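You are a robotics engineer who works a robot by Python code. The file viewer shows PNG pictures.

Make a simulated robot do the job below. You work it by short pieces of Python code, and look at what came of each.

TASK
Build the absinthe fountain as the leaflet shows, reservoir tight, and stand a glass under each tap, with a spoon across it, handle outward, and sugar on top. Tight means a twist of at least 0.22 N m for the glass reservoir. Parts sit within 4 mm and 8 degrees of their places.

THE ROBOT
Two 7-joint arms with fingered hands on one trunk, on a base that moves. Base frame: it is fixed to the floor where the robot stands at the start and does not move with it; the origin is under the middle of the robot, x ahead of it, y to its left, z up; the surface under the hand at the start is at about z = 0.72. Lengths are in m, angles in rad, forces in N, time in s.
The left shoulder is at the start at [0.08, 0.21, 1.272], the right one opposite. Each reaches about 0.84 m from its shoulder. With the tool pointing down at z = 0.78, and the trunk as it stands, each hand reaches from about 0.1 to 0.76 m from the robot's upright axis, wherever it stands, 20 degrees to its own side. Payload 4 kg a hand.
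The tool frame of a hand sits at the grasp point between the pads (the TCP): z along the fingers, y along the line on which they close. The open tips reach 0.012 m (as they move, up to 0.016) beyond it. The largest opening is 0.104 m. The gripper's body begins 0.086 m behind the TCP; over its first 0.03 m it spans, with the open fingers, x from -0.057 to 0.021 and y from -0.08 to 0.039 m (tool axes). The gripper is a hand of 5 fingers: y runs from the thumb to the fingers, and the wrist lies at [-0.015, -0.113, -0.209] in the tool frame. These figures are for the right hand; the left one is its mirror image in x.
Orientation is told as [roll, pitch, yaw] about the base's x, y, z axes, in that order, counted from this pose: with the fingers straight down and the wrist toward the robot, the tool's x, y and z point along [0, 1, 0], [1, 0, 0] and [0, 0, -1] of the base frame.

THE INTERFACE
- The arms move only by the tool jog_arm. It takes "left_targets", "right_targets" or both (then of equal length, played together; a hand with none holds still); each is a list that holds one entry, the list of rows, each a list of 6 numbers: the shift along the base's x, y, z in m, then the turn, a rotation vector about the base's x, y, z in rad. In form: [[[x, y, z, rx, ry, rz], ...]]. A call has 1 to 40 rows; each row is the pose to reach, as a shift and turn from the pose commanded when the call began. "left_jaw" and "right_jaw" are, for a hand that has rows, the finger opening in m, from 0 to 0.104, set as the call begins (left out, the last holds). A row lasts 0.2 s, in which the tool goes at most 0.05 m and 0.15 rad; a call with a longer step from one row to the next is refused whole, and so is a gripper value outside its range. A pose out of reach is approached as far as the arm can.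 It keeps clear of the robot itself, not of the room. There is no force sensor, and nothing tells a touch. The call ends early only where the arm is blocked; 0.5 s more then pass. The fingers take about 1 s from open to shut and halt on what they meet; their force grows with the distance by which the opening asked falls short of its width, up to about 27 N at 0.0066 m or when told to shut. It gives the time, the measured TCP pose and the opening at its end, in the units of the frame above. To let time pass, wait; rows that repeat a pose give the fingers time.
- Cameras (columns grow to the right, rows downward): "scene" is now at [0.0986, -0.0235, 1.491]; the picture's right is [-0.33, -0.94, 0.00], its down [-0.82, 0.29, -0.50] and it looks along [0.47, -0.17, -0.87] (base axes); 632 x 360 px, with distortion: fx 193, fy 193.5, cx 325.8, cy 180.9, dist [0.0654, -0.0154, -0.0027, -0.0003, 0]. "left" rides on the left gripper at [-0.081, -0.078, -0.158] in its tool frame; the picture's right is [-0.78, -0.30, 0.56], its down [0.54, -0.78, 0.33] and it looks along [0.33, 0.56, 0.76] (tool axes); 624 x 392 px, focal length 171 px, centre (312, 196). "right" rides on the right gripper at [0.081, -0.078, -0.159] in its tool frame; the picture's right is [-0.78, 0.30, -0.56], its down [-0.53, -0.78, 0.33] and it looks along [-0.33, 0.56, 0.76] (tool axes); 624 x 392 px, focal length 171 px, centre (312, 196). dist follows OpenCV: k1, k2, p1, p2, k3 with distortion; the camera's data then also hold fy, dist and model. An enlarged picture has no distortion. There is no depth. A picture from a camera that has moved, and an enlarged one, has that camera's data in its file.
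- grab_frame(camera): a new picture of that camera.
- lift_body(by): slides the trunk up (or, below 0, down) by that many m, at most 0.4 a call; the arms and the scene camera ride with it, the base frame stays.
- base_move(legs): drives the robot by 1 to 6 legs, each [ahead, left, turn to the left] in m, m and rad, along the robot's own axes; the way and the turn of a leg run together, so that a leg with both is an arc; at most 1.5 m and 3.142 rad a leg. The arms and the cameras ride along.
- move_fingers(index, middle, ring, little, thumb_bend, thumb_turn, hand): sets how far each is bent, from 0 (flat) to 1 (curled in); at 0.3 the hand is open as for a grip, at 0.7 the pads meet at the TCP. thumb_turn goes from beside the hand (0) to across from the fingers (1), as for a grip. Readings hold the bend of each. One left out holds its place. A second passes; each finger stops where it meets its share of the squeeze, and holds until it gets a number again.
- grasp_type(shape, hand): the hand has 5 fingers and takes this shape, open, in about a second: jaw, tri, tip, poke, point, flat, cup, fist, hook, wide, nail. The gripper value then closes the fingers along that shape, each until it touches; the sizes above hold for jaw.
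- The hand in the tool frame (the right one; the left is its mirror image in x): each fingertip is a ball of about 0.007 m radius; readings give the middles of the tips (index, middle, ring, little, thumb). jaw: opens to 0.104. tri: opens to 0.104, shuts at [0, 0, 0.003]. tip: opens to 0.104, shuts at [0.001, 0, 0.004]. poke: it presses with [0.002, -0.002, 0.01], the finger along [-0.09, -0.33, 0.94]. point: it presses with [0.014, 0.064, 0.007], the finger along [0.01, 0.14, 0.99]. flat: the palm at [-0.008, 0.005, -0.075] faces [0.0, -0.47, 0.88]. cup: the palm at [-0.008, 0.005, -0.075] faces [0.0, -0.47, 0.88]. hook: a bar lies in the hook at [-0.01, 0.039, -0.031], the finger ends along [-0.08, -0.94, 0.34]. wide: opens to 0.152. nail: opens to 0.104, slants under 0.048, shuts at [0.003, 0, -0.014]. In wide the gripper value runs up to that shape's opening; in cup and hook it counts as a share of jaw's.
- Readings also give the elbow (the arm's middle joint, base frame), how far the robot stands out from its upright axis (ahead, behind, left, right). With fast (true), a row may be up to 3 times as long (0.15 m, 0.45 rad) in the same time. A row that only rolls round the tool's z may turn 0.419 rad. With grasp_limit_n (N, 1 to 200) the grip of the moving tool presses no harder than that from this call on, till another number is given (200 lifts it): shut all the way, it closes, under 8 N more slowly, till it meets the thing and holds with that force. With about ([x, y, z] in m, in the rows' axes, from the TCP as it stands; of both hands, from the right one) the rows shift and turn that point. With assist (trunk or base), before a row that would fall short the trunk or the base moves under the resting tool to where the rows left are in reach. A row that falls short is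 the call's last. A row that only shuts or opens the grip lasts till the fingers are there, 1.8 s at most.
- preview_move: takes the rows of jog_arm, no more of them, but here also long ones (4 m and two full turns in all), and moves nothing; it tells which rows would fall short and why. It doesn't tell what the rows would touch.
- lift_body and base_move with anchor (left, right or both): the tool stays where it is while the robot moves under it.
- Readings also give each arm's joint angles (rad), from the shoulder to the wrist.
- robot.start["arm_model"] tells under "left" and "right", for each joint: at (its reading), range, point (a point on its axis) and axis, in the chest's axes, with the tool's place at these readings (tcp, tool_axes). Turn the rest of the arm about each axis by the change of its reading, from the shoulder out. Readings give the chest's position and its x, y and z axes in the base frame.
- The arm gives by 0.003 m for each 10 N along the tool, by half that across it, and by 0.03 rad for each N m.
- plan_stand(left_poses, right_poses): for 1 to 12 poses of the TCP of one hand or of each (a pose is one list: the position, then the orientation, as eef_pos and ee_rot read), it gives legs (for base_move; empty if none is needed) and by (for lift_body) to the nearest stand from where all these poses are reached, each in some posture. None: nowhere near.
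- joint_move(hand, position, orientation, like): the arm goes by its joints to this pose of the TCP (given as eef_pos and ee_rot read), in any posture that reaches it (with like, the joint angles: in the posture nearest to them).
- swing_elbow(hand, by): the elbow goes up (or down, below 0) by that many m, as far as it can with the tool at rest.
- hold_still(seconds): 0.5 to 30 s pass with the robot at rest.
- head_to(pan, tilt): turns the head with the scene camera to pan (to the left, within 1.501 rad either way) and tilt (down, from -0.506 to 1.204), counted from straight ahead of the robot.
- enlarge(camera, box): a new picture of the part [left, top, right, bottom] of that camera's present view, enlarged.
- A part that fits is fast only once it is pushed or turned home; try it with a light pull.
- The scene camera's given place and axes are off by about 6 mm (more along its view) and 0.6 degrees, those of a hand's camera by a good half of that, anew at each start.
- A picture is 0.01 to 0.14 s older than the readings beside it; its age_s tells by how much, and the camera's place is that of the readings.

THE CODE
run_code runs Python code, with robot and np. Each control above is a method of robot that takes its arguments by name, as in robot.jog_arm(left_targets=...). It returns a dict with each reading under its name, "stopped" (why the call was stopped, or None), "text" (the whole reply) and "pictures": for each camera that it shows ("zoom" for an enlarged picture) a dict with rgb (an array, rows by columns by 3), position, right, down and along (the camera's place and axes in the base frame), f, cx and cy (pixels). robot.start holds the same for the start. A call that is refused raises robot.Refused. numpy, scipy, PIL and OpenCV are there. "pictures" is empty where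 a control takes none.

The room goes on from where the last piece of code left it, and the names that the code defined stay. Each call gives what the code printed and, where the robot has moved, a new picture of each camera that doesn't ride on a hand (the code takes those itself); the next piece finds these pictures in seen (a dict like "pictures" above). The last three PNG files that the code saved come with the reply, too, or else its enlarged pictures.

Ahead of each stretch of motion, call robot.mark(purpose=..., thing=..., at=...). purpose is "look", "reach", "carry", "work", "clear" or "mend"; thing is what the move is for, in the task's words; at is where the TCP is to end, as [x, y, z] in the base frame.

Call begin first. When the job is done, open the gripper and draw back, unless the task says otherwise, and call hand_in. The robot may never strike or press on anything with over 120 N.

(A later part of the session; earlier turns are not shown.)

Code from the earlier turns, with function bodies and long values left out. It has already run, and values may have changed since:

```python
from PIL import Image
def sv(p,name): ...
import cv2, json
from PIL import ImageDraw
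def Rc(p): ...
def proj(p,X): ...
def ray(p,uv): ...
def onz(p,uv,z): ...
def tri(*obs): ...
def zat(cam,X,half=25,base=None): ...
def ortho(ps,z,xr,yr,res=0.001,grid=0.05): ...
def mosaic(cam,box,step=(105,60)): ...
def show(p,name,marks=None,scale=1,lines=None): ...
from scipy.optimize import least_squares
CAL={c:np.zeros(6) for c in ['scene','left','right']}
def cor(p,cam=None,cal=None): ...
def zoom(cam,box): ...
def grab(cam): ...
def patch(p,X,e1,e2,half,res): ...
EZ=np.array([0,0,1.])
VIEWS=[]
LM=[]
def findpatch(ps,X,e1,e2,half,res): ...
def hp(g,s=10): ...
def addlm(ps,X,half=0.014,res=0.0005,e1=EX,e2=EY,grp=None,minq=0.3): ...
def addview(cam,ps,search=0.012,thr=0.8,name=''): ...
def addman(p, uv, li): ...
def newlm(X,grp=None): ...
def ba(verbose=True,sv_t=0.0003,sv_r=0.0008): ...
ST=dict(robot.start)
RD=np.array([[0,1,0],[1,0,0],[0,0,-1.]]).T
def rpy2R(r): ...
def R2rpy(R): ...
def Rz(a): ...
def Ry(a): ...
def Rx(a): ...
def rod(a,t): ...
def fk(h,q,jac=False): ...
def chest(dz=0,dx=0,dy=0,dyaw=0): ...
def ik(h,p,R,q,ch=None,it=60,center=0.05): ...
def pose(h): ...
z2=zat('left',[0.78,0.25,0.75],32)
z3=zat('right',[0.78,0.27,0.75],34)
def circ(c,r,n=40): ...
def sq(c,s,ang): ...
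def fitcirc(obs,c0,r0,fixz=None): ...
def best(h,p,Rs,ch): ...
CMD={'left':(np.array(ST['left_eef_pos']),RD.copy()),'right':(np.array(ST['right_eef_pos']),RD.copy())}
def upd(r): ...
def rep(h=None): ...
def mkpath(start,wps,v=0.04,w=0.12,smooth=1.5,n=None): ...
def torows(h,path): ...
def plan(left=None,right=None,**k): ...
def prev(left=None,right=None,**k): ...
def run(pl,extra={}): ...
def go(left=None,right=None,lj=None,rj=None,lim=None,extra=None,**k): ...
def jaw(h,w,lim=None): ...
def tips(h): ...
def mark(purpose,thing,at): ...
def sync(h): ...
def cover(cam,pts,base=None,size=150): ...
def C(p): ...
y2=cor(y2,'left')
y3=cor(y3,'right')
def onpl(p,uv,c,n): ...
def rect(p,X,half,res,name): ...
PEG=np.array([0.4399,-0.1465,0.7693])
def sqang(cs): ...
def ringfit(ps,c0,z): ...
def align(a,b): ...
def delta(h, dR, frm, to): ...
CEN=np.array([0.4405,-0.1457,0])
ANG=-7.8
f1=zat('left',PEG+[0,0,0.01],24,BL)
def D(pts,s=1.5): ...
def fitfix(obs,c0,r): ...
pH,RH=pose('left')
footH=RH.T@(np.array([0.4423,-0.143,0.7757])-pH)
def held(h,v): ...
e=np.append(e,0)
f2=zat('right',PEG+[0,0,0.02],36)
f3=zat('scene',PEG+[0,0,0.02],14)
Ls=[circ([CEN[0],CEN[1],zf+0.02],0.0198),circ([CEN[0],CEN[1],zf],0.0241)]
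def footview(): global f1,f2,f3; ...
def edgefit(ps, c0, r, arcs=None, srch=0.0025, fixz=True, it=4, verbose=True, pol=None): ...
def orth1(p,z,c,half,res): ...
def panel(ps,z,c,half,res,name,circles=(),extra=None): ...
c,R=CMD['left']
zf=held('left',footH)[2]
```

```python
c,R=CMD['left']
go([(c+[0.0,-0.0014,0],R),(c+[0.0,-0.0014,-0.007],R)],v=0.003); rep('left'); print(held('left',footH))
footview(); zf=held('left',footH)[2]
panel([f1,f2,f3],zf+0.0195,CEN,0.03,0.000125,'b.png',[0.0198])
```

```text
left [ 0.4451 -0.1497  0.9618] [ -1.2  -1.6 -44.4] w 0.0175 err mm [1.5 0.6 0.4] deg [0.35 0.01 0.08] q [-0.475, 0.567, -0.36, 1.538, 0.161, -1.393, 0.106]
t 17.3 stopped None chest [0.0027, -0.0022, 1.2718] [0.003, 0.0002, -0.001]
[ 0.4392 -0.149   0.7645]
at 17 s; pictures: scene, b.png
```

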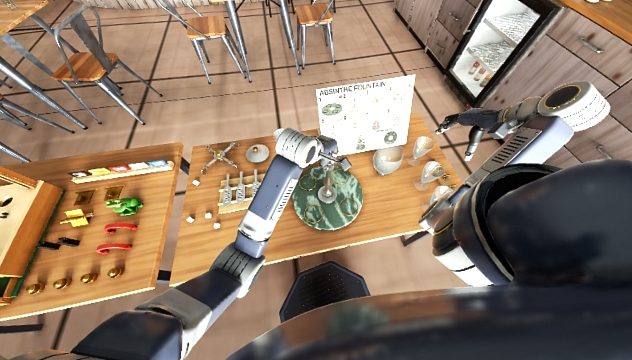

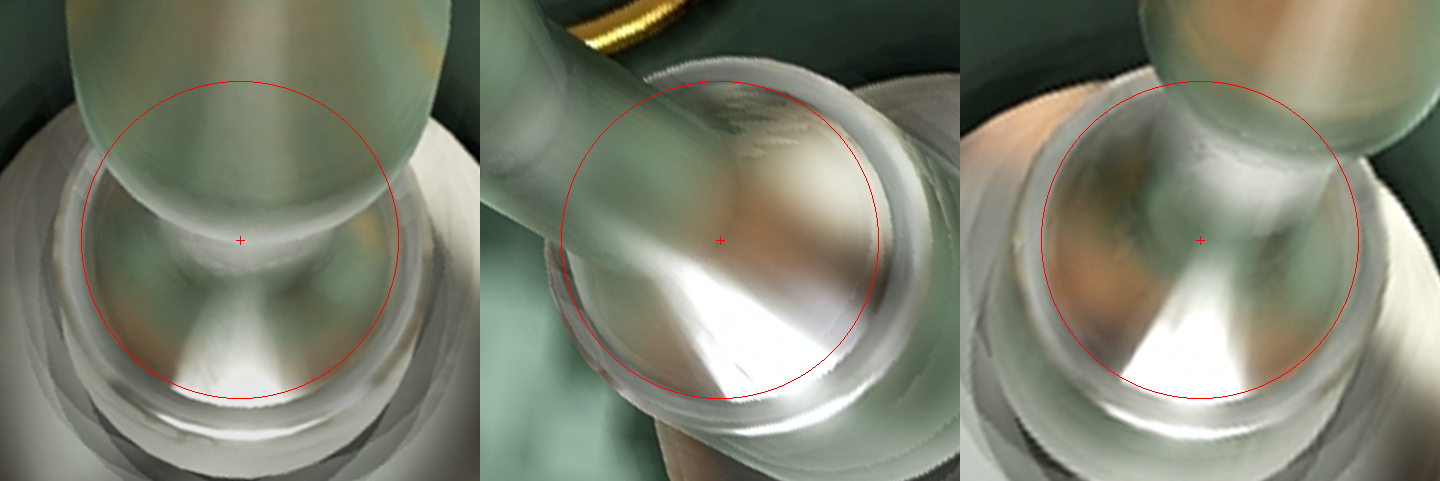

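```python
c,R=CMD['left']
mark('work','stem',c+[0,0,-0.012])
go([(c+[0.0,0.0005,-0.018],R)],v=0.005); rep('left'); print(held('left',footH),ST['left_fingertips'])
footview(); zf=held('left',footH)[2]
panel([f1,f2,f3],zf+0.0195,CEN,0.03,0.000125,'b.png',[0.0198]); show(f2,'a.png')
```

```text
left [ 0.4463 -0.1471  0.9509] [ -1.   -2.  -44.2] w 0.0175 err mm [2.7 2.7 7.5] deg [ 0.19 -0.4   0.26] q [-0.469, 0.545, -0.361, 1.522, 0.157, -1.349, 0.099]
t 18.8 stopped None chest [0.0015, -0.001, 1.2709] [0.003, 0.0002, -0.001]
[ 0.4418 -0.147   0.7536] [[-0.0091, 0.0153, 0.0037], [0.0089, 0.0154, 0.0031], [0.0248, -0.0045, -0.065], [0.0365, -0.005, -0.0698], [-0.0013, -0.0146, 0.0007]]
at 19 s; pictures: scene, b.png, a.png
```

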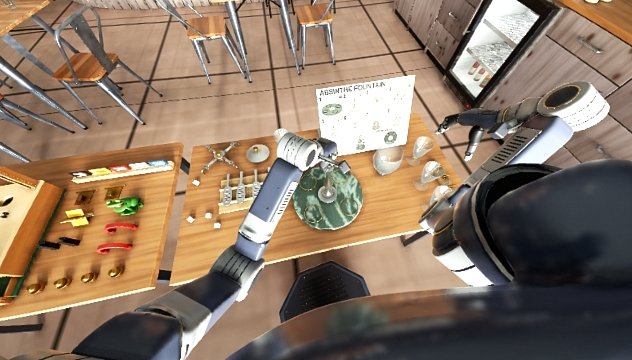

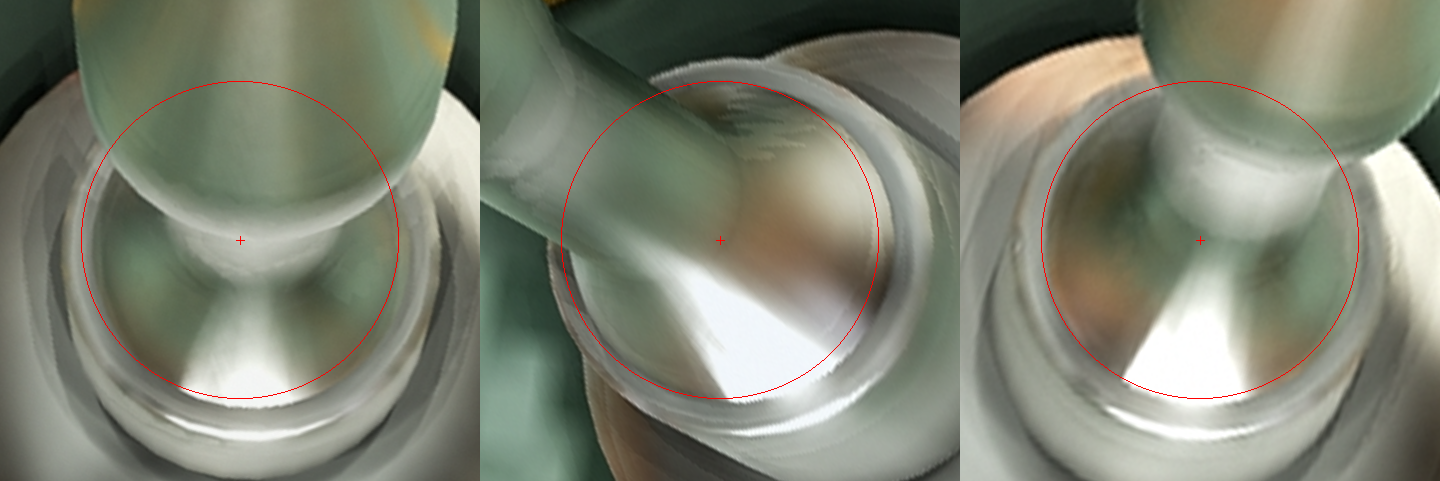

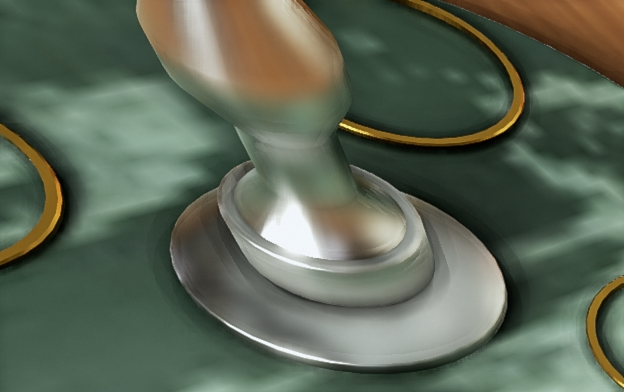

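```python
def zon(p,uv,xy):
    o,d=ray(p,uv); t=((np.array(xy[:2])-o[:2])@d[:2])/(d[:2]@d[:2]); return (o+d*t)[2]
for p,a_,b_ in [(y3,(288,165),(276,188)),(y3,(331,194),(319,217)),(y2,(301,168),(258,186)),(y2,(348,217),(300,227))]:
    print(zon(C(p),b_,onz(C(p),a_,0.7697)),end=' ')
print()
print(fitfix([(f2,[(245,262),(285,295),(345,306),(400,297),(433,268)])],[0.4405,-0.1457,0.753],0.0241)[0],[round(zon(f2,uv,CEN[:2]+0.0241*(lambda d:d/np.linalg.norm(d))(onz(f2,uv,0.753)[:2]-CEN[:2])),4) for uv in [(285,295),(345,306),(400,297)]])
c,R=CMD['left']
go([(c+[0.0,0.0,0.0105],R)],v=0.005); rep('left'); print(held('left',footH),ST['left_fingertips'])
f2b=zat('right',PEG+[0,0,0.01],36); show(f2b,'a.png')
```

```text
0.7537549671865563 0.753494855252369 0.7507698089893344 0.7523186969116984 
[ 0.4367 -0.1503  0.7597] [np.float64(0.7508), np.float64(0.7518), np.float64(0.7535)]
left [ 0.4459 -0.1479  0.9537] [ -1.1  -1.7 -44.5] w 0.0174 err mm [ 2.3  1.9 -0.2] deg [ 0.39 -0.11  0.03] q [-0.471, 0.553, -0.361, 1.527, 0.159, -1.368, 0.103]
t 20.0 stopped None chest [0.0031, -0.002, 1.2726] [0.003, 0.0002, -0.001]
[ 0.4405 -0.147   0.7564] [[-0.0091, 0.0153, 0.0037], [0.0089, 0.0154, 0.0031], [0.0248, -0.0045, -0.065], [0.0365, -0.005, -0.0698], [-0.0013, -0.0146, 0.0007]]
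at 20 s; pictures: scene, a.png
```

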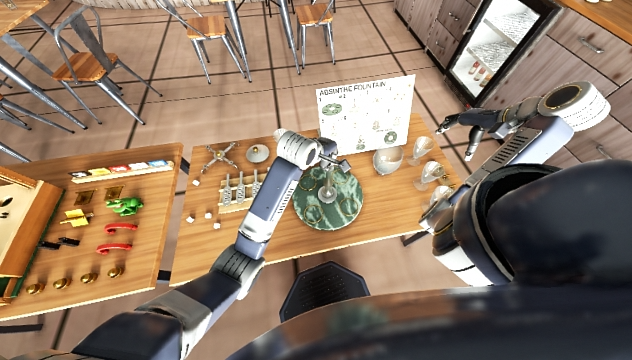

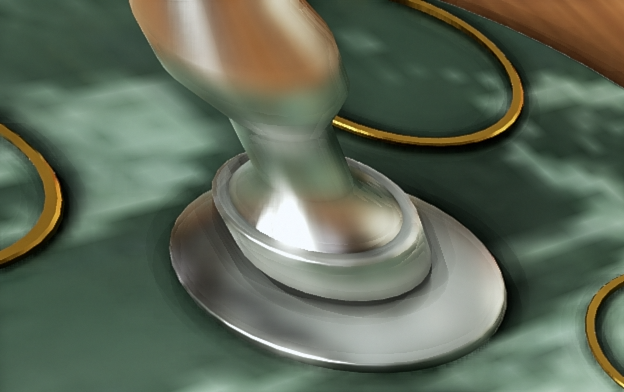

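```python
zf=0.7545
def axisline(z0,z1): return [np.array([CEN[0],CEN[1],z0]),np.array([CEN[0],CEN[1],z1])]
t1=zat('left',[CEN[0],CEN[1],0.955],32); t3=zat('scene',[CEN[0],CEN[1],0.93],14); t2=zat('right',[CEN[0],CEN[1],0.88],60)
Ls=[axisline(0.77,0.97),circ([CEN[0],CEN[1],zf+0.192],0.0168),sq([CEN[0],CEN[1],zf+0.209],0.011,ANG)]
for f,n in zip([t1,t2,t3],'abc'): show(f,n+'.png',lines=Ls,scale=1.3)
```

```text
at 20 s; pictures: a.png, b.png, c.png
```

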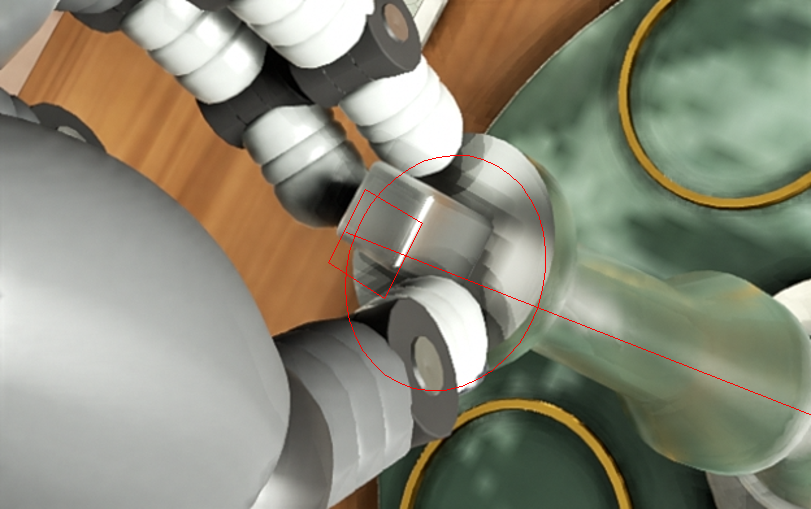

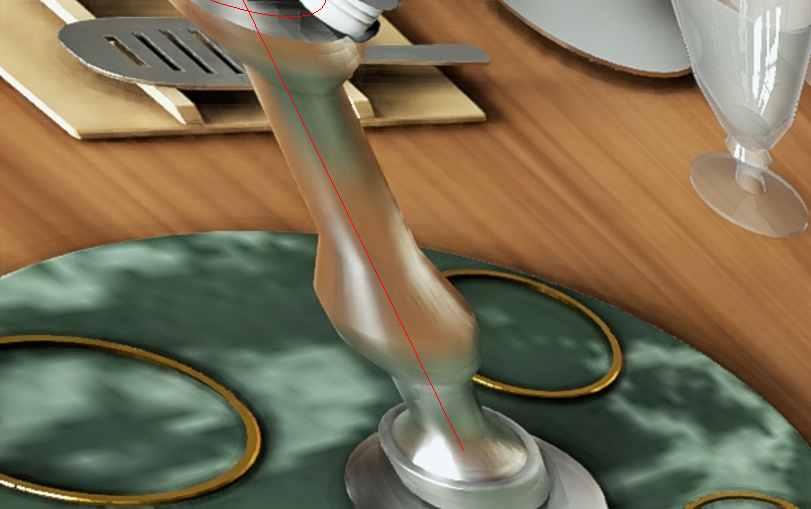

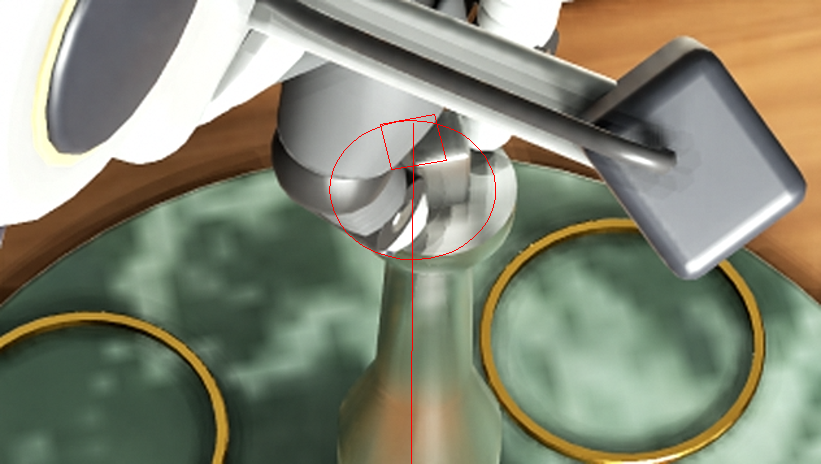

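```python
topn=onz(t1,D([(387,212)],1.3)[0],zf+0.209); print(topn, onz(t3,D([(465,152)],1.3)[0],zf+0.209)-onz(t3,D([(446,161)],1.3)[0],zf+0.209))
footn=np.array([CEN[0],CEN[1],zf]); topn=np.array([0.4412,-0.1497,zf+0.209])
dR=align(topn-footn,EZ); w=delta('left',dR,footn,footn+[0,0,-0.002])
mark('work','stem',w[0])
go([w,(w[0]+[0,0,-0.012],w[1])],v=0.004,w=0.02); rep('left'); print(held('left',footH),ST['left_fingertips'])
f2a=zat('right',PEG+[0,0,0.01],36); show(f2a,'a.png')
t3=zat('scene',[CEN[0],CEN[1],0.93],14); zf=0.7525
Ls=[axisline(0.77,0.97),circ([CEN[0],CEN[1],zf+0.192],0.0168),sq([CEN[0],CEN[1],zf+0.209],0.011,ANG)]
show(t3,'b.png',lines=Ls)
go([(w[0]+[0,0,0.003],w[1])],v=0.005); rep('left'); print(held('left',footH),ST['left_fingertips'])
f2b=zat('right',PEG+[0,0,0.01],36); show(f2b,'c.png')
```

```text
[ 0.4405 -0.1501  0.9635] [ 0.0007 -0.0043  0.    ]
left [ 0.4459 -0.1452  0.9492] [ -1.9  -3.2 -44.4] w 0.0177 err mm [2.9 0.8 9.3] deg [-0.17 -0.38  0.05] q [-0.456, 0.52, -0.354, 1.543, 0.168, -1.326, 0.086]
t 21.5 stopped None chest [0.0001, -0.0012, 1.2722] [0.003, 0.0002, -0.001]
[ 0.4421 -0.1501  0.7519] [[-0.0091, 0.0153, 0.0037], [0.0091, 0.0162, 0.003], [0.0248, -0.0045, -0.065], [0.0365, -0.005, -0.0698], [-0.0013, -0.0146, 0.0007]]
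left [ 0.4456 -0.1444  0.955 ] [ -1.9  -2.5 -44.4] w 0.0177 err mm [2.6 1.6 0.1] deg [0.35 0.07 0.06] q [-0.457, 0.534, -0.353, 1.553, 0.171, -1.36, 0.091]
t 22.7 stopped None chest [0.0026, -0.0026, 1.2711] [0.003, 0.0002, -0.001]
[ 0.4402 -0.1475  0.7577] [[-0.0091, 0.0153, 0.0037], [0.0091, 0.0162, 0.003], [0.0248, -0.0045, -0.065], [0.0365, -0.005, -0.0698], [-0.0013, -0.0146, 0.0007]]
at 23 s; pictures: scene, a.png, b.png, c.png
```

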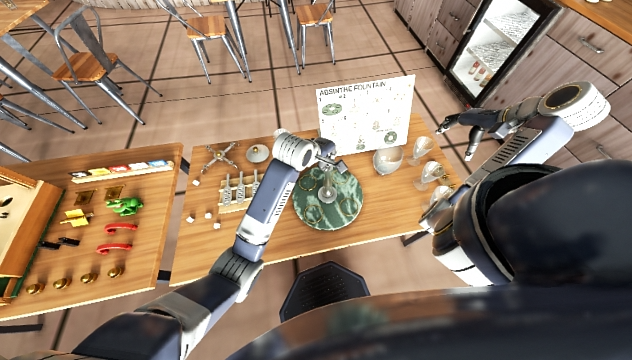

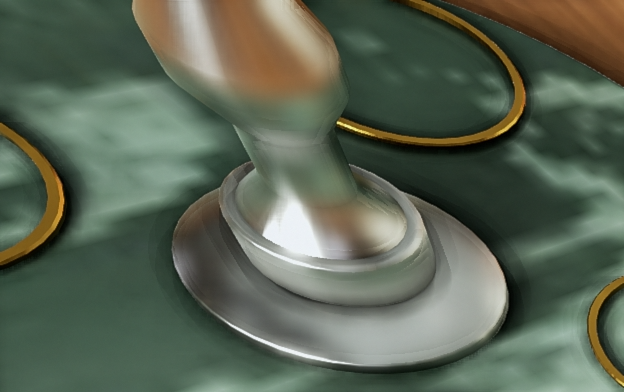

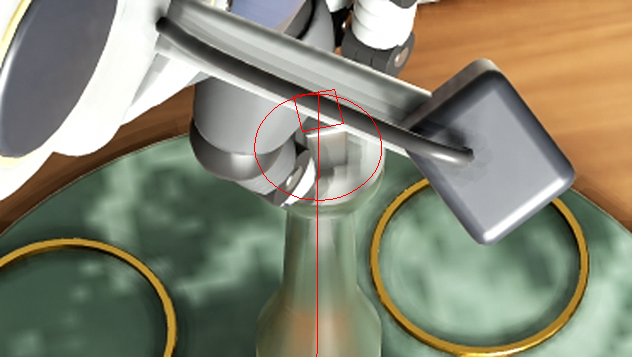

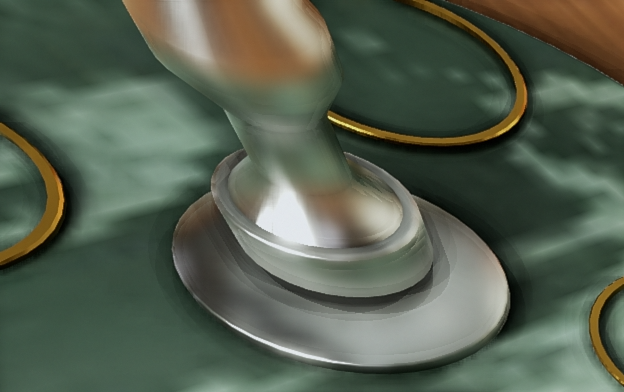

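```python
c,R=CMD['left']
mark('carry','stem',c+[0,0,-0.007])
go([(c+[0,0,-0.007],R)],v=0.005); rep('left')
mark('clear','stem',[0.56,0.18,1.0])
jaw('left',0.05)
c,R=CMD['left']
Lw=[(c+[0,0,0.05],R,0.025),([0.50,0.0,1.02],Rz(-25)@RD),([0.63,0.34,0.97],Rz(5)@RD)]
prev(Lw)
mark('reach','spider (tap cross)',[0.79,0.265,0.80])
go(Lw); rep()
```

```text
left [ 0.4442 -0.1434  0.9501] [ -1.8  -2.6 -44.3] w 0.0177 err mm [1.2 2.6 2.2] deg [ 0.31 -0.13  0.12] q [-0.457, 0.522, -0.354, 1.548, 0.168, -1.342, 0.087]
t 23.6 stopped None chest [0.0024, -0.0024, 1.2712] [0.003, 0.0002, -0.001]
17 rows: every row is in reach
left fingertips at the last pose, as now bent (base frame): [[0.665, 0.335, 0.966], [0.664, 0.353, 0.966], [0.624, 0.366, 1.026], [0.622, 0.377, 1.033], [0.598, 0.339, 0.967]]
left [0.6315 0.342  0.9738] [0.5 0.1 4.8] w 0.0502 err mm [1.5 2.  3.8] deg [ 0.5   0.16 -0.19] q [0.281, 0.757, 0.04, 1.244, 0.11, -1.368, -0.225]
right [ 0.3488 -0.5188  1.0187] [0.1 0.2 4.6] w 0.1036 err mm [-0.3 -1.3 -1. ] deg [0. 0. 0.] q [1.121, 0.614, 0.019, 1.689, 0.646, -1.965, -0.862]
t 29.3 stopped None chest [0.0038, 0.0006, 1.272] [0.003, 0.0002, -0.001]
at 29 s; pictures: scene
```

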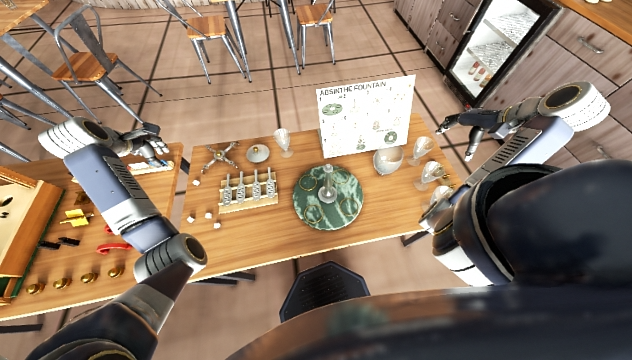

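```python
def matchlm(ps,lms,search=0.008,thr=0.8,Xf=None):
    out=[]
    for l in lms:
        X,e1,e2=(l['X'],l['e1'],l['e2']) if Xf is None else Xf(l)
        b=findpatch(ps,X,e1,e2,l['half']+search,l['res'])
        if b is None: continue
        G=hp(b[0]); T=hp(l['T']); m=6; T=T[m:-m,m:-m]
        c=cv2.matchTemplate(G,T,cv2.TM_CCOEFF_NORMED); _,mx,_,(j,i)=cv2.minMaxLoc(c)
        if mx<thr or i in(0,c.shape[0]-1) or j in (0,c.shape[1]-1): continue
        gx=(c[i,j+1]-c[i,j-1])/2; gy=(c[i+1,j]-c[i-1,j])/2
        Hh=np.array([[c[i,j+1]+c[i,j-1]-2*mx,(c[i+1,j+1]+c[i-1,j-1]-c[i+1,j-1]-c[i-1,j+1])/4],[0,c[i+1,j]+c[i-1,j]-2*mx]]);Hh[1,0]=Hh[0,1]
        dj,di=-np.linalg.solve(Hh,[gx,gy])
        if max(abs(dj),abs(di))>1.5: continue
        o=(np.array([j+dj,i+di])-(np.array(c.shape[::-1])-1)/2)*l['res']
        out.append((l,X,X+o[0]*e1+o[1]*e2,b[1]))
    return out
BL=grab('left');BR=grab('right');BS=grab('scene')
PTS=[l['X'] for l in LM if l['on'] and l['grp']!='table']
S2=cover('scene',PTS,BS,size=110)
for g in ['marble',None,'spoon']:
    m=matchlm(S2,[l for l in LM if l['on'] and l['grp']==g and 'Xe' in l]); d=np.array([q[2]-q[1] for q in m]); print(g,len(m),np.median(d,0)*1000,d.std(0)*1000)
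show(BL,'a.png',scale=1.5)
Z1=zoom('scene',[180,135,300,235]); show(Z1,'b.png',scale=1.5)
```

```text
marble 36 [ 0.0472 -0.0235  0.    ] [1.328  0.1085 0.    ]
None 53 [ 0.0288 -0.0644  0.0634] [0.1307 0.1091 0.196 ]
spoon 6 [0.199  0.0861 0.    ] [0.082  0.4971 0.    ]
at 29 s; pictures: a.png, b.png
```

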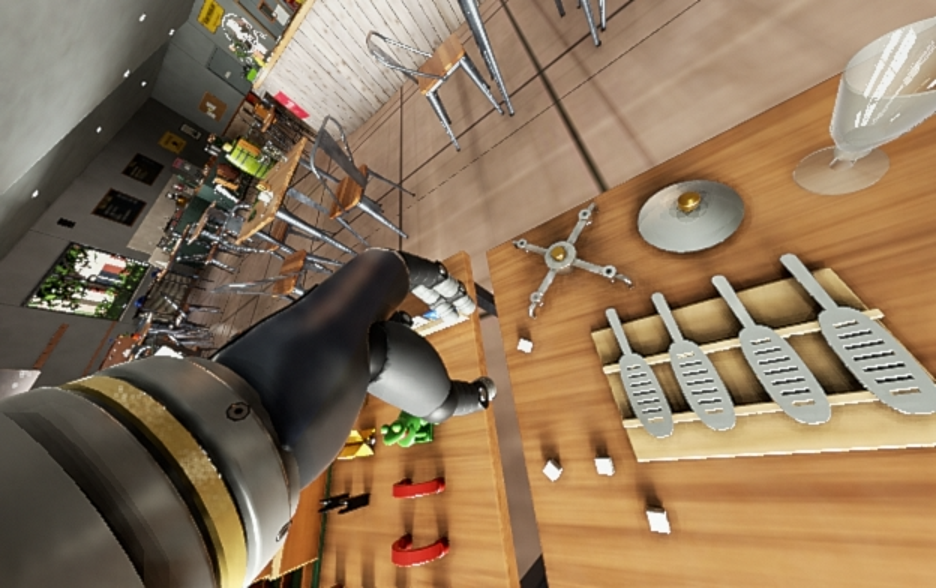

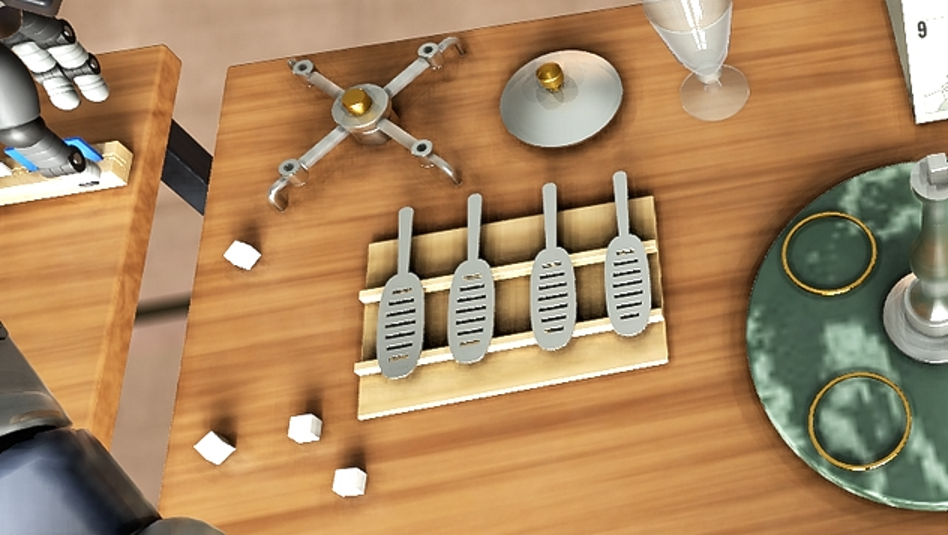

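```python
L3=[zoom('left',b) for b in ([330,120,470,208],[385,160,525,248],[385,230,525,318],[484,160,624,248],[484,220,624,308])]
n0=len(LM)
for uv in [(372,243),(655,198),(360,417),(666,362),(360,297),(357,368),(655,245),(662,316)]:
    addlm([Z1],onz(Z1,D([uv])[0],0.727),half=0.012,minq=0.2)
print(len(LM)-n0)
R3=cover('right',PTS,BR)
print(addview('scene',S2+[Z1],0.006),addview('left',L3,0.008),addview('right',R3,0.008))
ba(sv_t=0.0005,sv_r=0.0015)
sp1=zat('left',[0.79,0.265,0.75],32); sp2=zat('scene',[0.79,0.265,0.75],14)
show(sp1,'a.png',scale=1.5); show(sp2,'b.png',scale=1.5)
t3=zat('scene',[CEN[0],CEN[1],0.95],10); zf=0.7525
Ls=[circ([CEN[0],CEN[1],zf+0.192],0.0168),sq([CEN[0],CEN[1],zf+0.209],0.011,ANG)]
show(t3,'c.png',lines=Ls,scale=1.5)
```

```text
8
107 5 87
scene [-4.895  -3.9536  0.5446 -7.2852 -2.2773  2.4871] +- [1.2 1.6 2.1 1.7 1.5 1.7]
left [ 1.7972  0.2634 -0.841   3.9033 -0.9161 -1.3136] +- [1.3 1.1 1.9 1.5 1.5 1.5]
right [ 1.1136 -0.5455  2.3567 -5.3378 -2.5955  5.1681] +- [1.5 1.3 2.  1.5 1.5 1.6]
obs 628 lm 105 med mrad 0.12073576508461258 90% 0.3440716038282631 {'marble': np.float64(0.7384024176606685), 'spoon': np.float64(0.737902303512988), 'table': np.float64(0.7249195460911542)} it 24
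0 scene  40 0.13 [-0.   0.1 -0.1 -0.  -0.1  0.1]
1 left  9 0.14 [-0.2 -0.2 -0.3  0.9  0.  -0.1]
2 right  32 0.18 [-0.2  0.3  0.3 -1.2 -0.6  0.5]
3 scene  98 0.13 [-0.  -0.1  0.1 -0.1 -0.1  0.1]
4 left  85 0.13 [0.2 0.2 0.3 0.2 0.4 0.3]
5 right  83 0.11 [-0.2 -0.  -0.4  0.6 -0.2  0.2]
6 left  90 0.14 [ 0.1 -0.2 -0.  -0.1 -0.3 -0.5]
7 scene  99 0.10 [-0.1 -0.  -0.  -0.1  0.  -0.1]
8 left  5 0.06 [ 0.   0.2  0.  -0.7 -0.2  0.2]
9 right  87 0.12 [ 0.4 -0.4  0.2  0.1  0.6 -0.2]
at 29 s; pictures: a.png, b.png, c.png
```

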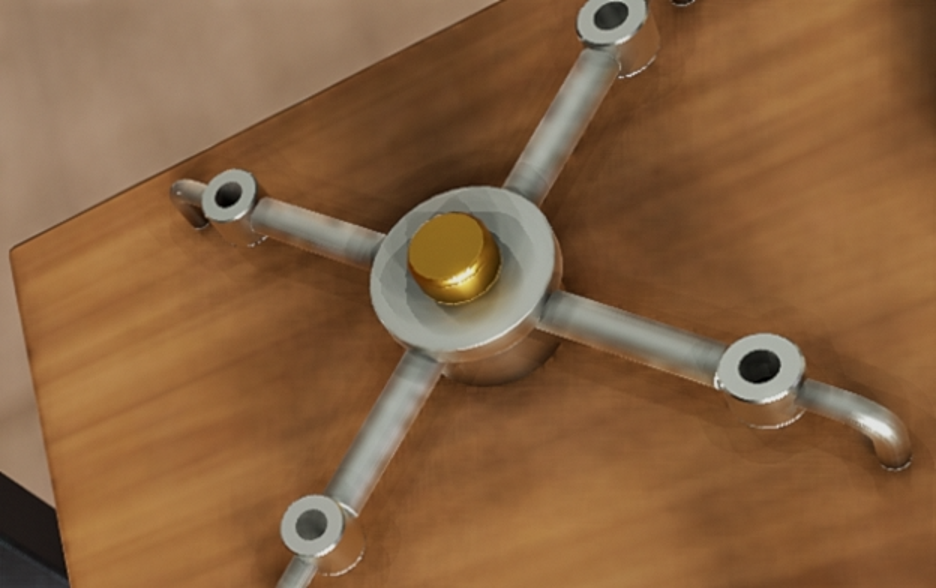

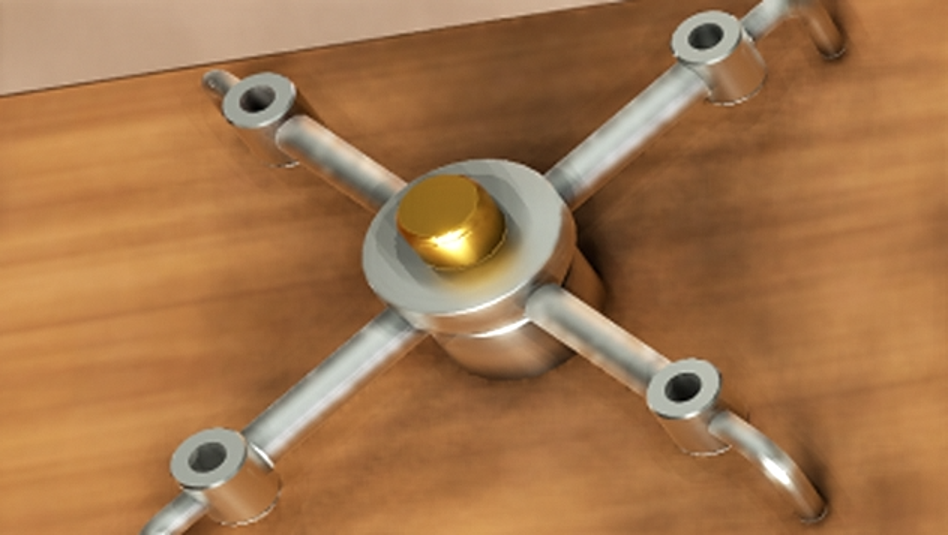

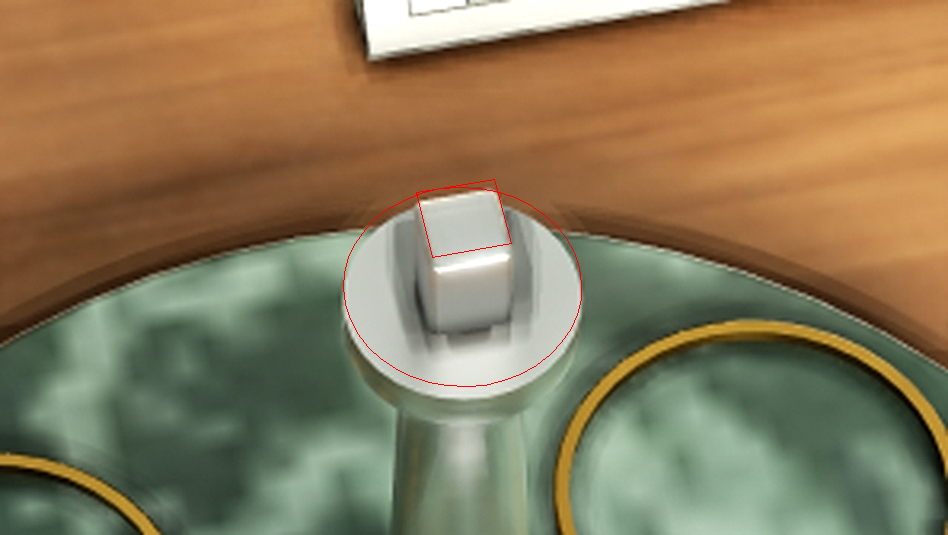

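```python
def V(p):
    for v in VIEWS[::-1]:
        if v['cam']==p['cam'] and 'dv' in v and np.allclose(v['p']['raw']['position'],p['raw']['position'],atol=2e-5) and np.allclose(v['p']['raw']['along'],p['raw']['along'],atol=2e-4):
            return cor(p,cal=CAL[p['cam']]+v['dv'])
    return cor(p)
z2=cor(z2,'left'); z3=cor(z3,'right')
A1,A2,A3,A4=V(sp1),V(sp2),V(z2),V(z3)
d=lambda u,v:D([(u,v)])[0]
hs=[tri((A1,d(311,524)),(A2,d(208,457)),(A3,(218,316)),(A4,(102,31))),tri((A1,d(759,366)),(A2,d(683,387)),(A3,(379,238)),(A4,(339,247))),tri((A1,d(611,16)),(A2,d(706,36)),(A3,(344,67)),(A4,(533,215))),tri((A1,d(228,194)),(A2,d(257,99)),(A4,(339,25)))]
for h in hs: print(h)
HP=np.array([h[0] for h in hs]); SC=HP.mean(0); print(SC,np.linalg.norm(HP-SC,axis=1),np.degrees(np.arctan2(*(HP-SC).T[1::-1])))
print('stud top',zon(A1,d(447,247),SC),zon(A2,d(437,205),SC),tri((A1,d(447,247)),(A2,d(437,205)),(A4,(329,97))))
print('hub top',fitcirc([(A1,D([(371,283),(400,215),(470,186),(552,250),(520,322),(440,350)])),(A2,D([(363,255),(400,302),(480,305),(550,255),(562,210),(490,159)]))],[0.79,0.265,0.76],0.02))
print('stud base',fitcirc([(A1,D([(420,288),(455,304),(490,285),(500,260)])),(A2,D([(415,252),(450,269),(490,255),(506,228)]))],[0.79,0.265,0.76],0.01))
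print('hub bottom',[zon(A2,uv,SC[:2]+0.02*(lambda d:d/np.linalg.norm(d))(onz(A2,uv,0.748)[:2]-SC[:2])) for uv in D([(480,335),(515,326)])])
print('neck bottom',fitcirc([(A1,D([(445,375),(490,385),(540,368),(558,345)])),(A2,D([(445,352),(500,378),(560,366),(603,310)]))],[0.79,0.265,0.724],0.018))
print('spout',tri((A1,d(897,462)),(A2,d(814,512))))
print('stem top z',zon(V(t3),d(464,229),CEN))
print('hole r',fitcirc([(A1,D([(738,368),(759,349),(780,364),(757,383)])),(A2,D([(665,388),(684,373),(701,386),(682,401)]))],HP[1],0.004,fixz=HP[1][2]))
print('tap r',fitcirc([(A1,D([(718,370),(762,333),(805,366),(757,402)]))],HP[1],0.008,fixz=HP[1][2]))
```

```text
(array([0.7489, 0.3275, 0.7533]), [0.0002, 0.0003, 0.0006, 0.0004])
(array([0.7317, 0.2188, 0.7539]), [0.0001, 0.0001, 0.0002, 0.0001])
(array([0.8405, 0.2016, 0.7538]), [0.0002, 0.0002, 0.0004, 0.0001])
(array([0.8577, 0.3103, 0.7537]), [0.0001, 0.0003, 0.0003])
[0.7947 0.2645 0.7537] [0.0778 0.0778 0.0778 0.0778] [ 126.0054 -144.0429  -53.9918   35.9729]
stud top 0.7666274154961668 0.7675869426226516 (array([0.7923, 0.2643, 0.7694]), [0.0005, 0.0005, 0.001])
hub top (array([0.7954, 0.2645, 0.7547, 0.0237]), array([-0.3,  0.9, -0.1, -0.4,  0.8,  0.5,  0.1, -0.9, -0.2,  0.2, -0.1, -0.4, -0. ]))
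stud base (array([0.7949, 0.2647, 0.7558, 0.0109]), array([-0.2,  0.1, -0. , -0.1,  0.2, -0.2,  0.2,  0. , -0. ]))
hub bottom [np.float64(0.7426056791635087), np.float64(0.7409682668232772)]
neck bottom (array([0.7944, 0.2645, 0.7226, 0.02  ]), array([-0.1, -0.4,  0.4, -0.3,  0.4, -0.5,  0.6, -0.2, -0. ]))
spout (array([0.7087, 0.2028, 0.723 ]), [0.0005, 0.0005])
stem top z 0.9586971320415064
hole r (array([0.7316, 0.2188, 0.7539, 0.0042]), array([ 0.1,  0.1, -0. , -0. , -0. , -0.2,  0.1, -0. ,  0. ]))
tap r (array([0.7312, 0.2186, 0.7539, 0.0088]), array([ 0.1, -0.1,  0.1, -0.1, -0. ]))
at 29 s; pictures: none, as the robot has not moved
```

```python
ch=chest(-0.07,0.05,-0.003,-7.8)
for z in (0.748,0.80): print(ik('left',[0.7947,0.2645,z],Rz(-9)@RD,ST['left_joint angles'],ch)[:3])
mark('reach','spider (tap cross)',[0.7947,0.2645,0.748])
r=upd(robot.base_move(legs=[[0.05,0,-0.136]])); print(r['stopped'],ST['robot x, y, heading'])
r=upd(robot.lift_body(by=-0.07)); 
sync('left');sync('right'); rep()
BL=grab('left');BR=grab('right');BS=grab('scene')
S3=cover('scene',PTS,BS,size=110)
for g in ['marble',None,'spoon']:
    m=matchlm(S3,[l for l in LM if l['on'] and l['grp']==g and 'Xe' in l],search=0.012); d_=np.array([q[2]-q[1] for q in m]); 
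    if len(m): print(g,len(m),np.median(d_,0)*1000,d_.std(0)*1000)
sp3=zat('left',SC,45); show(sp3,'a.png',marks=list(HP),lines=[circ([SC[0],SC[1],0.7555],0.024)])
```

```text
(array([ 0.3175,  1.0068,  0.0608,  0.2714,  0.2821, -0.6903, -0.5507]), np.float64(1.918033959804379e-05), np.float64(0.23648003316889754))
(array([ 0.3147,  0.965 ,  0.0433,  0.5212,  0.2392, -0.8896, -0.4652]), np.float64(6.585009116924364e-09), np.float64(0.4863338230277283))
None [0.0498, -0.0038, -0.133]
left [0.7223 0.2494 0.9028] [ 0.6  0.1 -3.2] w 0.0502 err mm [0. 0. 0.] deg [0. 0. 0.] q [0.279, 0.757, 0.042, 1.246, 0.108, -1.37, -0.225]
right [ 0.3241 -0.5649  0.9501] [ 0.1 -0.2 -2.8] w 0.1036 err mm [0. 0. 0.] deg [0. 0. 0.] q [1.122, 0.616, 0.021, 1.686, 0.653, -1.965, -0.869]
t 32.3 stopped None chest [0.0525, -0.0043, 1.2005] [0.0496, -0.0037, -0.133]
marble 37 [ 0.1659 -0.3065  0.    ] [0.1051 0.1046 0.    ]
None 55 [ 0.1028 -0.2918  0.2266] [0.202  0.1422 0.3068]
spoon 6 [ 0.2168 -0.3179  0.    ] [0.0727 0.1692 0.    ]
at 32 s; pictures: scene, a.png
```

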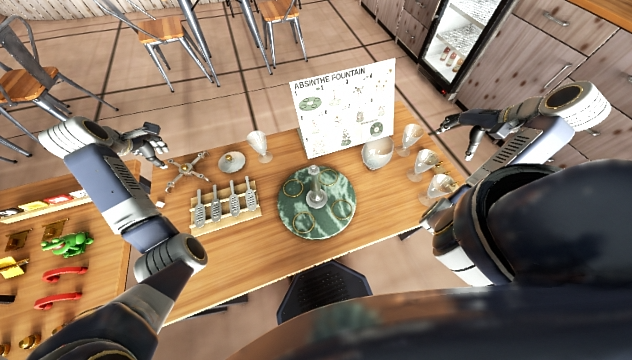

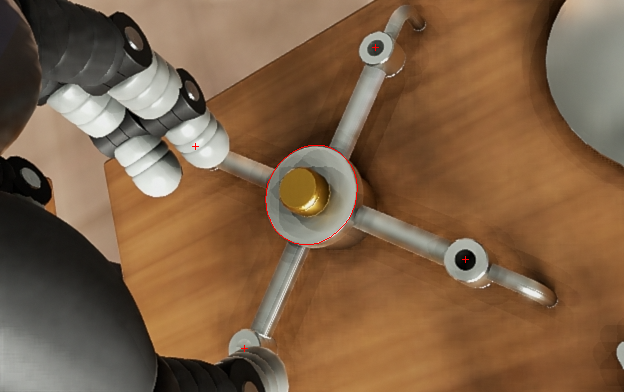

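```python
print(addview('scene',S3,0.006)); ba(False,0.0005,0.0015)
Rg=Rz(-9)@RD; g=np.array([SC[0],SC[1],0.7485])
Lw=[(g+[-0.01,0,0.06],Rg),(g+[0,0,0.03],Rg,0.02)]
prev(Lw+[(g,Rg)])
go(Lw,lj=0.07); rep('left')
sp3=zat('left',SC,45); show(sp3,'a.png',marks=list(HP)+list(tips('left')),lines=[circ([SC[0],SC[1],0.7555],0.024)])
```

```text
107
7 rows: every row is in reach
left fingertips at the last pose, as now bent (base frame): [[0.826, 0.251, 0.744], [0.829, 0.268, 0.744], [0.792, 0.291, 0.803], [0.793, 0.303, 0.81], [0.763, 0.27, 0.745]]
left [0.7953 0.2643 0.7787] [-0.1  0.1 -8.9] w 0.0694 err mm [ 0.6 -0.2  0.2] deg [-0.1   0.07  0.12] q [0.318, 0.967, 0.061, 0.454, 0.244, -0.826, -0.494]
t 34.0 stopped None chest [0.0529, -0.0042, 1.2005] [0.0496, -0.0037, -0.133]
at 34 s; pictures: scene, a.png
```

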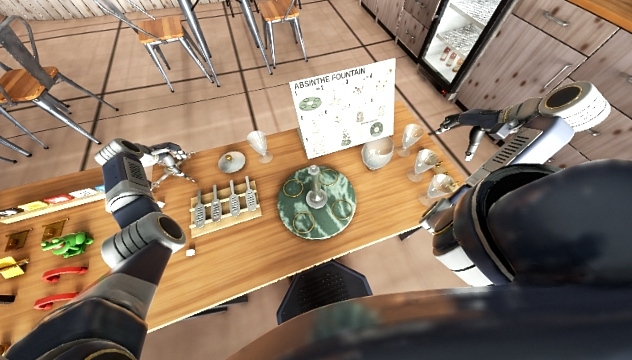

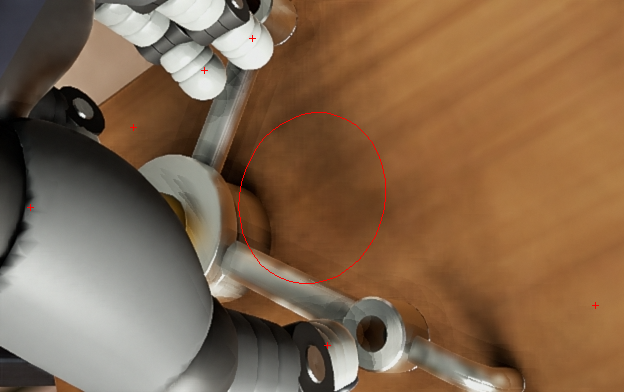

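```python
BS=grab('scene'); BL=grab('left')
sp4=zat('scene',SC,30,BS); show(sp4,'a.png',marks=list(HP)+list(tips('left')),lines=[circ([SC[0],SC[1],0.7555],0.024)],scale=1.5)
show(BL,'b.png',marks=list(HP)+list(tips('left')),lines=[circ([SC[0],SC[1],0.7555],0.024)],scale=1.5)
sp5=zat('left',SC,45,BL); show(sp5,'c.png',marks=list(HP)+list(tips('left')),lines=[circ([SC[0],SC[1],0.7555],0.024)])
print(ST['left_fingertips'],ST['left_bend'],ST['left_elbow'])
```

```text
[[-0.0094, 0.0415, 0.0039], [0.0091, 0.0417, 0.0035], [0.0248, -0.0065, -0.0558], [0.0366, -0.0077, -0.0625], [-0.0007, -0.0438, 0.0029]] [0.43, 0.43, 0.95, 0.96, 0.43, 0.99] [0.3915, 0.2365, 1.0163]
at 34 s; pictures: a.png, b.png, c.png
```

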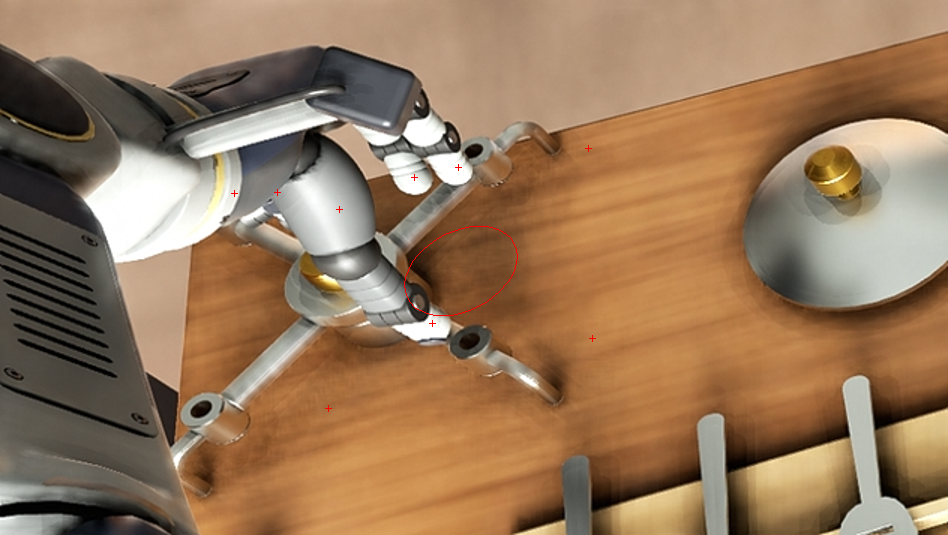

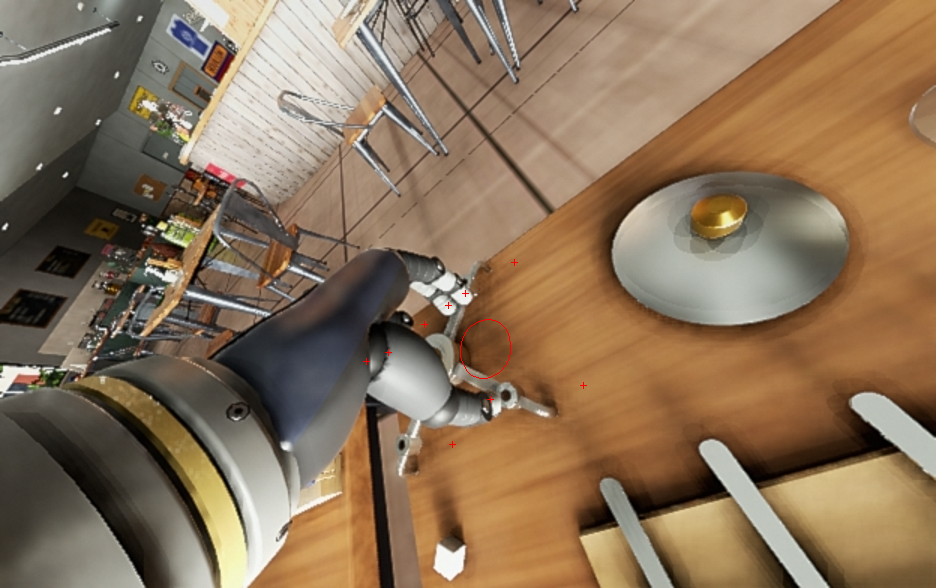

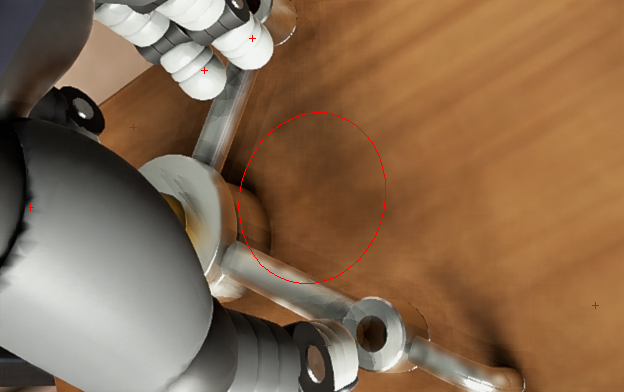

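```python
print(tri((sp4,D([(469,342)])[0]),(sp5,(370,333))))
HP2=np.array([onz(sp4,uv,0.7537) for uv in D([(200,409),(469,342),(476,151)])]); print(HP2)
SC2=(HP2[0]+HP2[2])/2; print(SC2,SC2-SC,np.linalg.norm(HP2-SC2,axis=1),np.degrees(np.arctan2(*(HP2-SC2).T[1::-1])))
m=matchlm([zoom('scene',[180,165,280,235])],[l for l in LM if l['on'] and l['grp']=='spoon' and 'Xe' in l]); print([np.round((q[2]-q[1])*1000,1) for q in m])
print(onz(sp4,D([(829,160)])[0],0.787), onz(V(Z1),D([(549,70)])[0],0.787))
Rg=Rz(np.degrees(np.arctan2(*(HP2[2]-HP2[0])[[1,0]]))+45)@RD
g=np.array([SC2[0],SC2[1],0.7485])
print(ik('left',g,Rg,ST['left_joint angles'])[:3])
prev([(g+[0,0,0.036],Rg),(g,Rg)])
```

```text
(array([0.7547, 0.268 , 0.7545]), [0.0003, 0.0003])
[[0.7738 0.3769 0.7537]
 [0.7553 0.268  0.7537]
 [0.8635 0.249  0.7537]]
[0.8186 0.313  0.7537] [0.024  0.0484 0.    ] [0.0781 0.0777 0.0781] [ 125.0224 -144.644   -54.9776]
[array([0.6, 0.1, 0. ]), array([ 0.4, -0.1,  0. ]), array([ 0.4, -0.2,  0. ]), array([ 0.3, -0.1,  0. ]), array([ 0.1, -0.1,  0. ]), array([ 0.1, -0.1,  0. ])]
[0.7498 0.0953 0.787 ] [0.7493 0.0961 0.787 ]
(array([ 0.4026,  1.142 ,  0.1453,  0.0349,  0.3169, -0.5888, -0.7457]), np.float64(0.025901773059199378), np.float64(0.0))
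4 rows: left hand would fall short: row 3, 4 (row 3: joint 4 at its end (1 is at the shoulder); short by 0.024 m and 0.0 rad; the last pose is in reach with the trunk moved by -0.1 m; with assist the robot looks for a place from which the rows are in reach)
left fingertips at the last pose, as now bent (base frame): [[0.859, 0.297, 0.744], [0.862, 0.315, 0.744], [0.817, 0.339, 0.803], [0.818, 0.351, 0.81], [0.777, 0.32, 0.745]]
at 34 s; pictures: scene, 306_zoom.png
```

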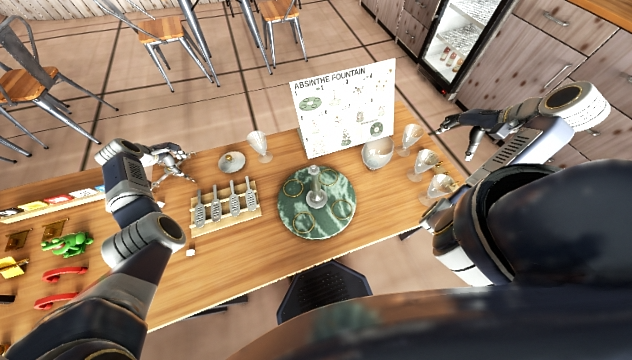

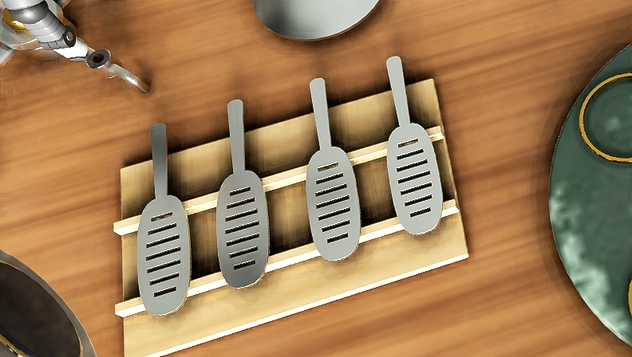

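```python
for dz in (-0.06,-0.08,-0.1):
    print(dz,ik('left',g,Rg,ST['left_joint angles'],chest(dz))[:3],ik('right',*CMD['right'],ST['right_joint angles'],chest(dz))[:3])
mark('mend','spider (tap cross)',g)
r=upd(robot.lift_body(by=-0.08,anchor='both')); print(r['stopped']); rep()
prev([(CMD['left'][0]+[0,0,0.012],Rg),(g+[0,0,0.042],Rg),(g,Rg)])
sp4=zat('scene',SC2,30); show(sp4,'a.png',marks=list(HP2)+list(tips('left')),lines=[circ([SC2[0],SC2[1],0.7555],0.024)],scale=1.5)
```

```text
-0.06 (array([ 0.4081,  1.2438,  0.0901,  0.0349,  0.3162, -0.7201, -0.6772]), np.float64(0.0016966446019431919), np.float64(0.0)) (array([ 1.6066,  0.8995, -0.6553,  1.688 ,  1.1332, -1.7888, -0.5023]), np.float64(8.799584838494159e-10), np.float64(0.2183026498035292))
-0.08 (array([ 0.4034,  1.2141,  0.0793,  0.1601,  0.2955, -0.8127, -0.6315]), np.float64(4.747781967757193e-05), np.float64(0.12516484421187732)) (array([ 1.6351,  0.9817, -0.6973,  1.6815,  1.2106, -1.7753, -0.4485]), np.float64(9.287755484730708e-10), np.float64(0.23185650478688258))
-0.1 (array([ 0.4003,  1.1967,  0.0724,  0.2602,  0.2798, -0.8911, -0.5964]), np.float64(2.258090410034913e-05), np.float64(0.22531580491128472)) (array([ 1.6548,  1.0618, -0.7257,  1.6704,  1.2823, -1.764 , -0.4031]), np.float64(9.77899131141976e-10), np.float64(0.21266226048514536))
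None
left [0.7961 0.2624 0.7796] [ 0.   0.1 -8.9] w 0.0694 err mm [ 1.4 -2.1  1.1] deg [0.01 0.06 0.12] q [0.316, 0.983, 0.044, 0.689, 0.209, -1.066, -0.41]
right [ 0.3253 -0.5643  0.9507] [ 0.1 -0.1 -2.8] w 0.1036 err mm [1.2 0.6 0.6] deg [0.01 0.11 0.  ] q [1.339, 0.846, -0.271, 1.688, 0.923, -2.012, -0.59]
t 35.8 stopped None chest [0.0536, -0.003, 1.1228] [0.0496, -0.0037, -0.133]
5 rows: every row is in reach
left fingertips at the last pose, as now bent (base frame): [[0.859, 0.296, 0.745], [0.863, 0.314, 0.745], [0.817, 0.338, 0.804], [0.818, 0.35, 0.811], [0.777, 0.319, 0.746]]
at 36 s; pictures: scene, a.png
```

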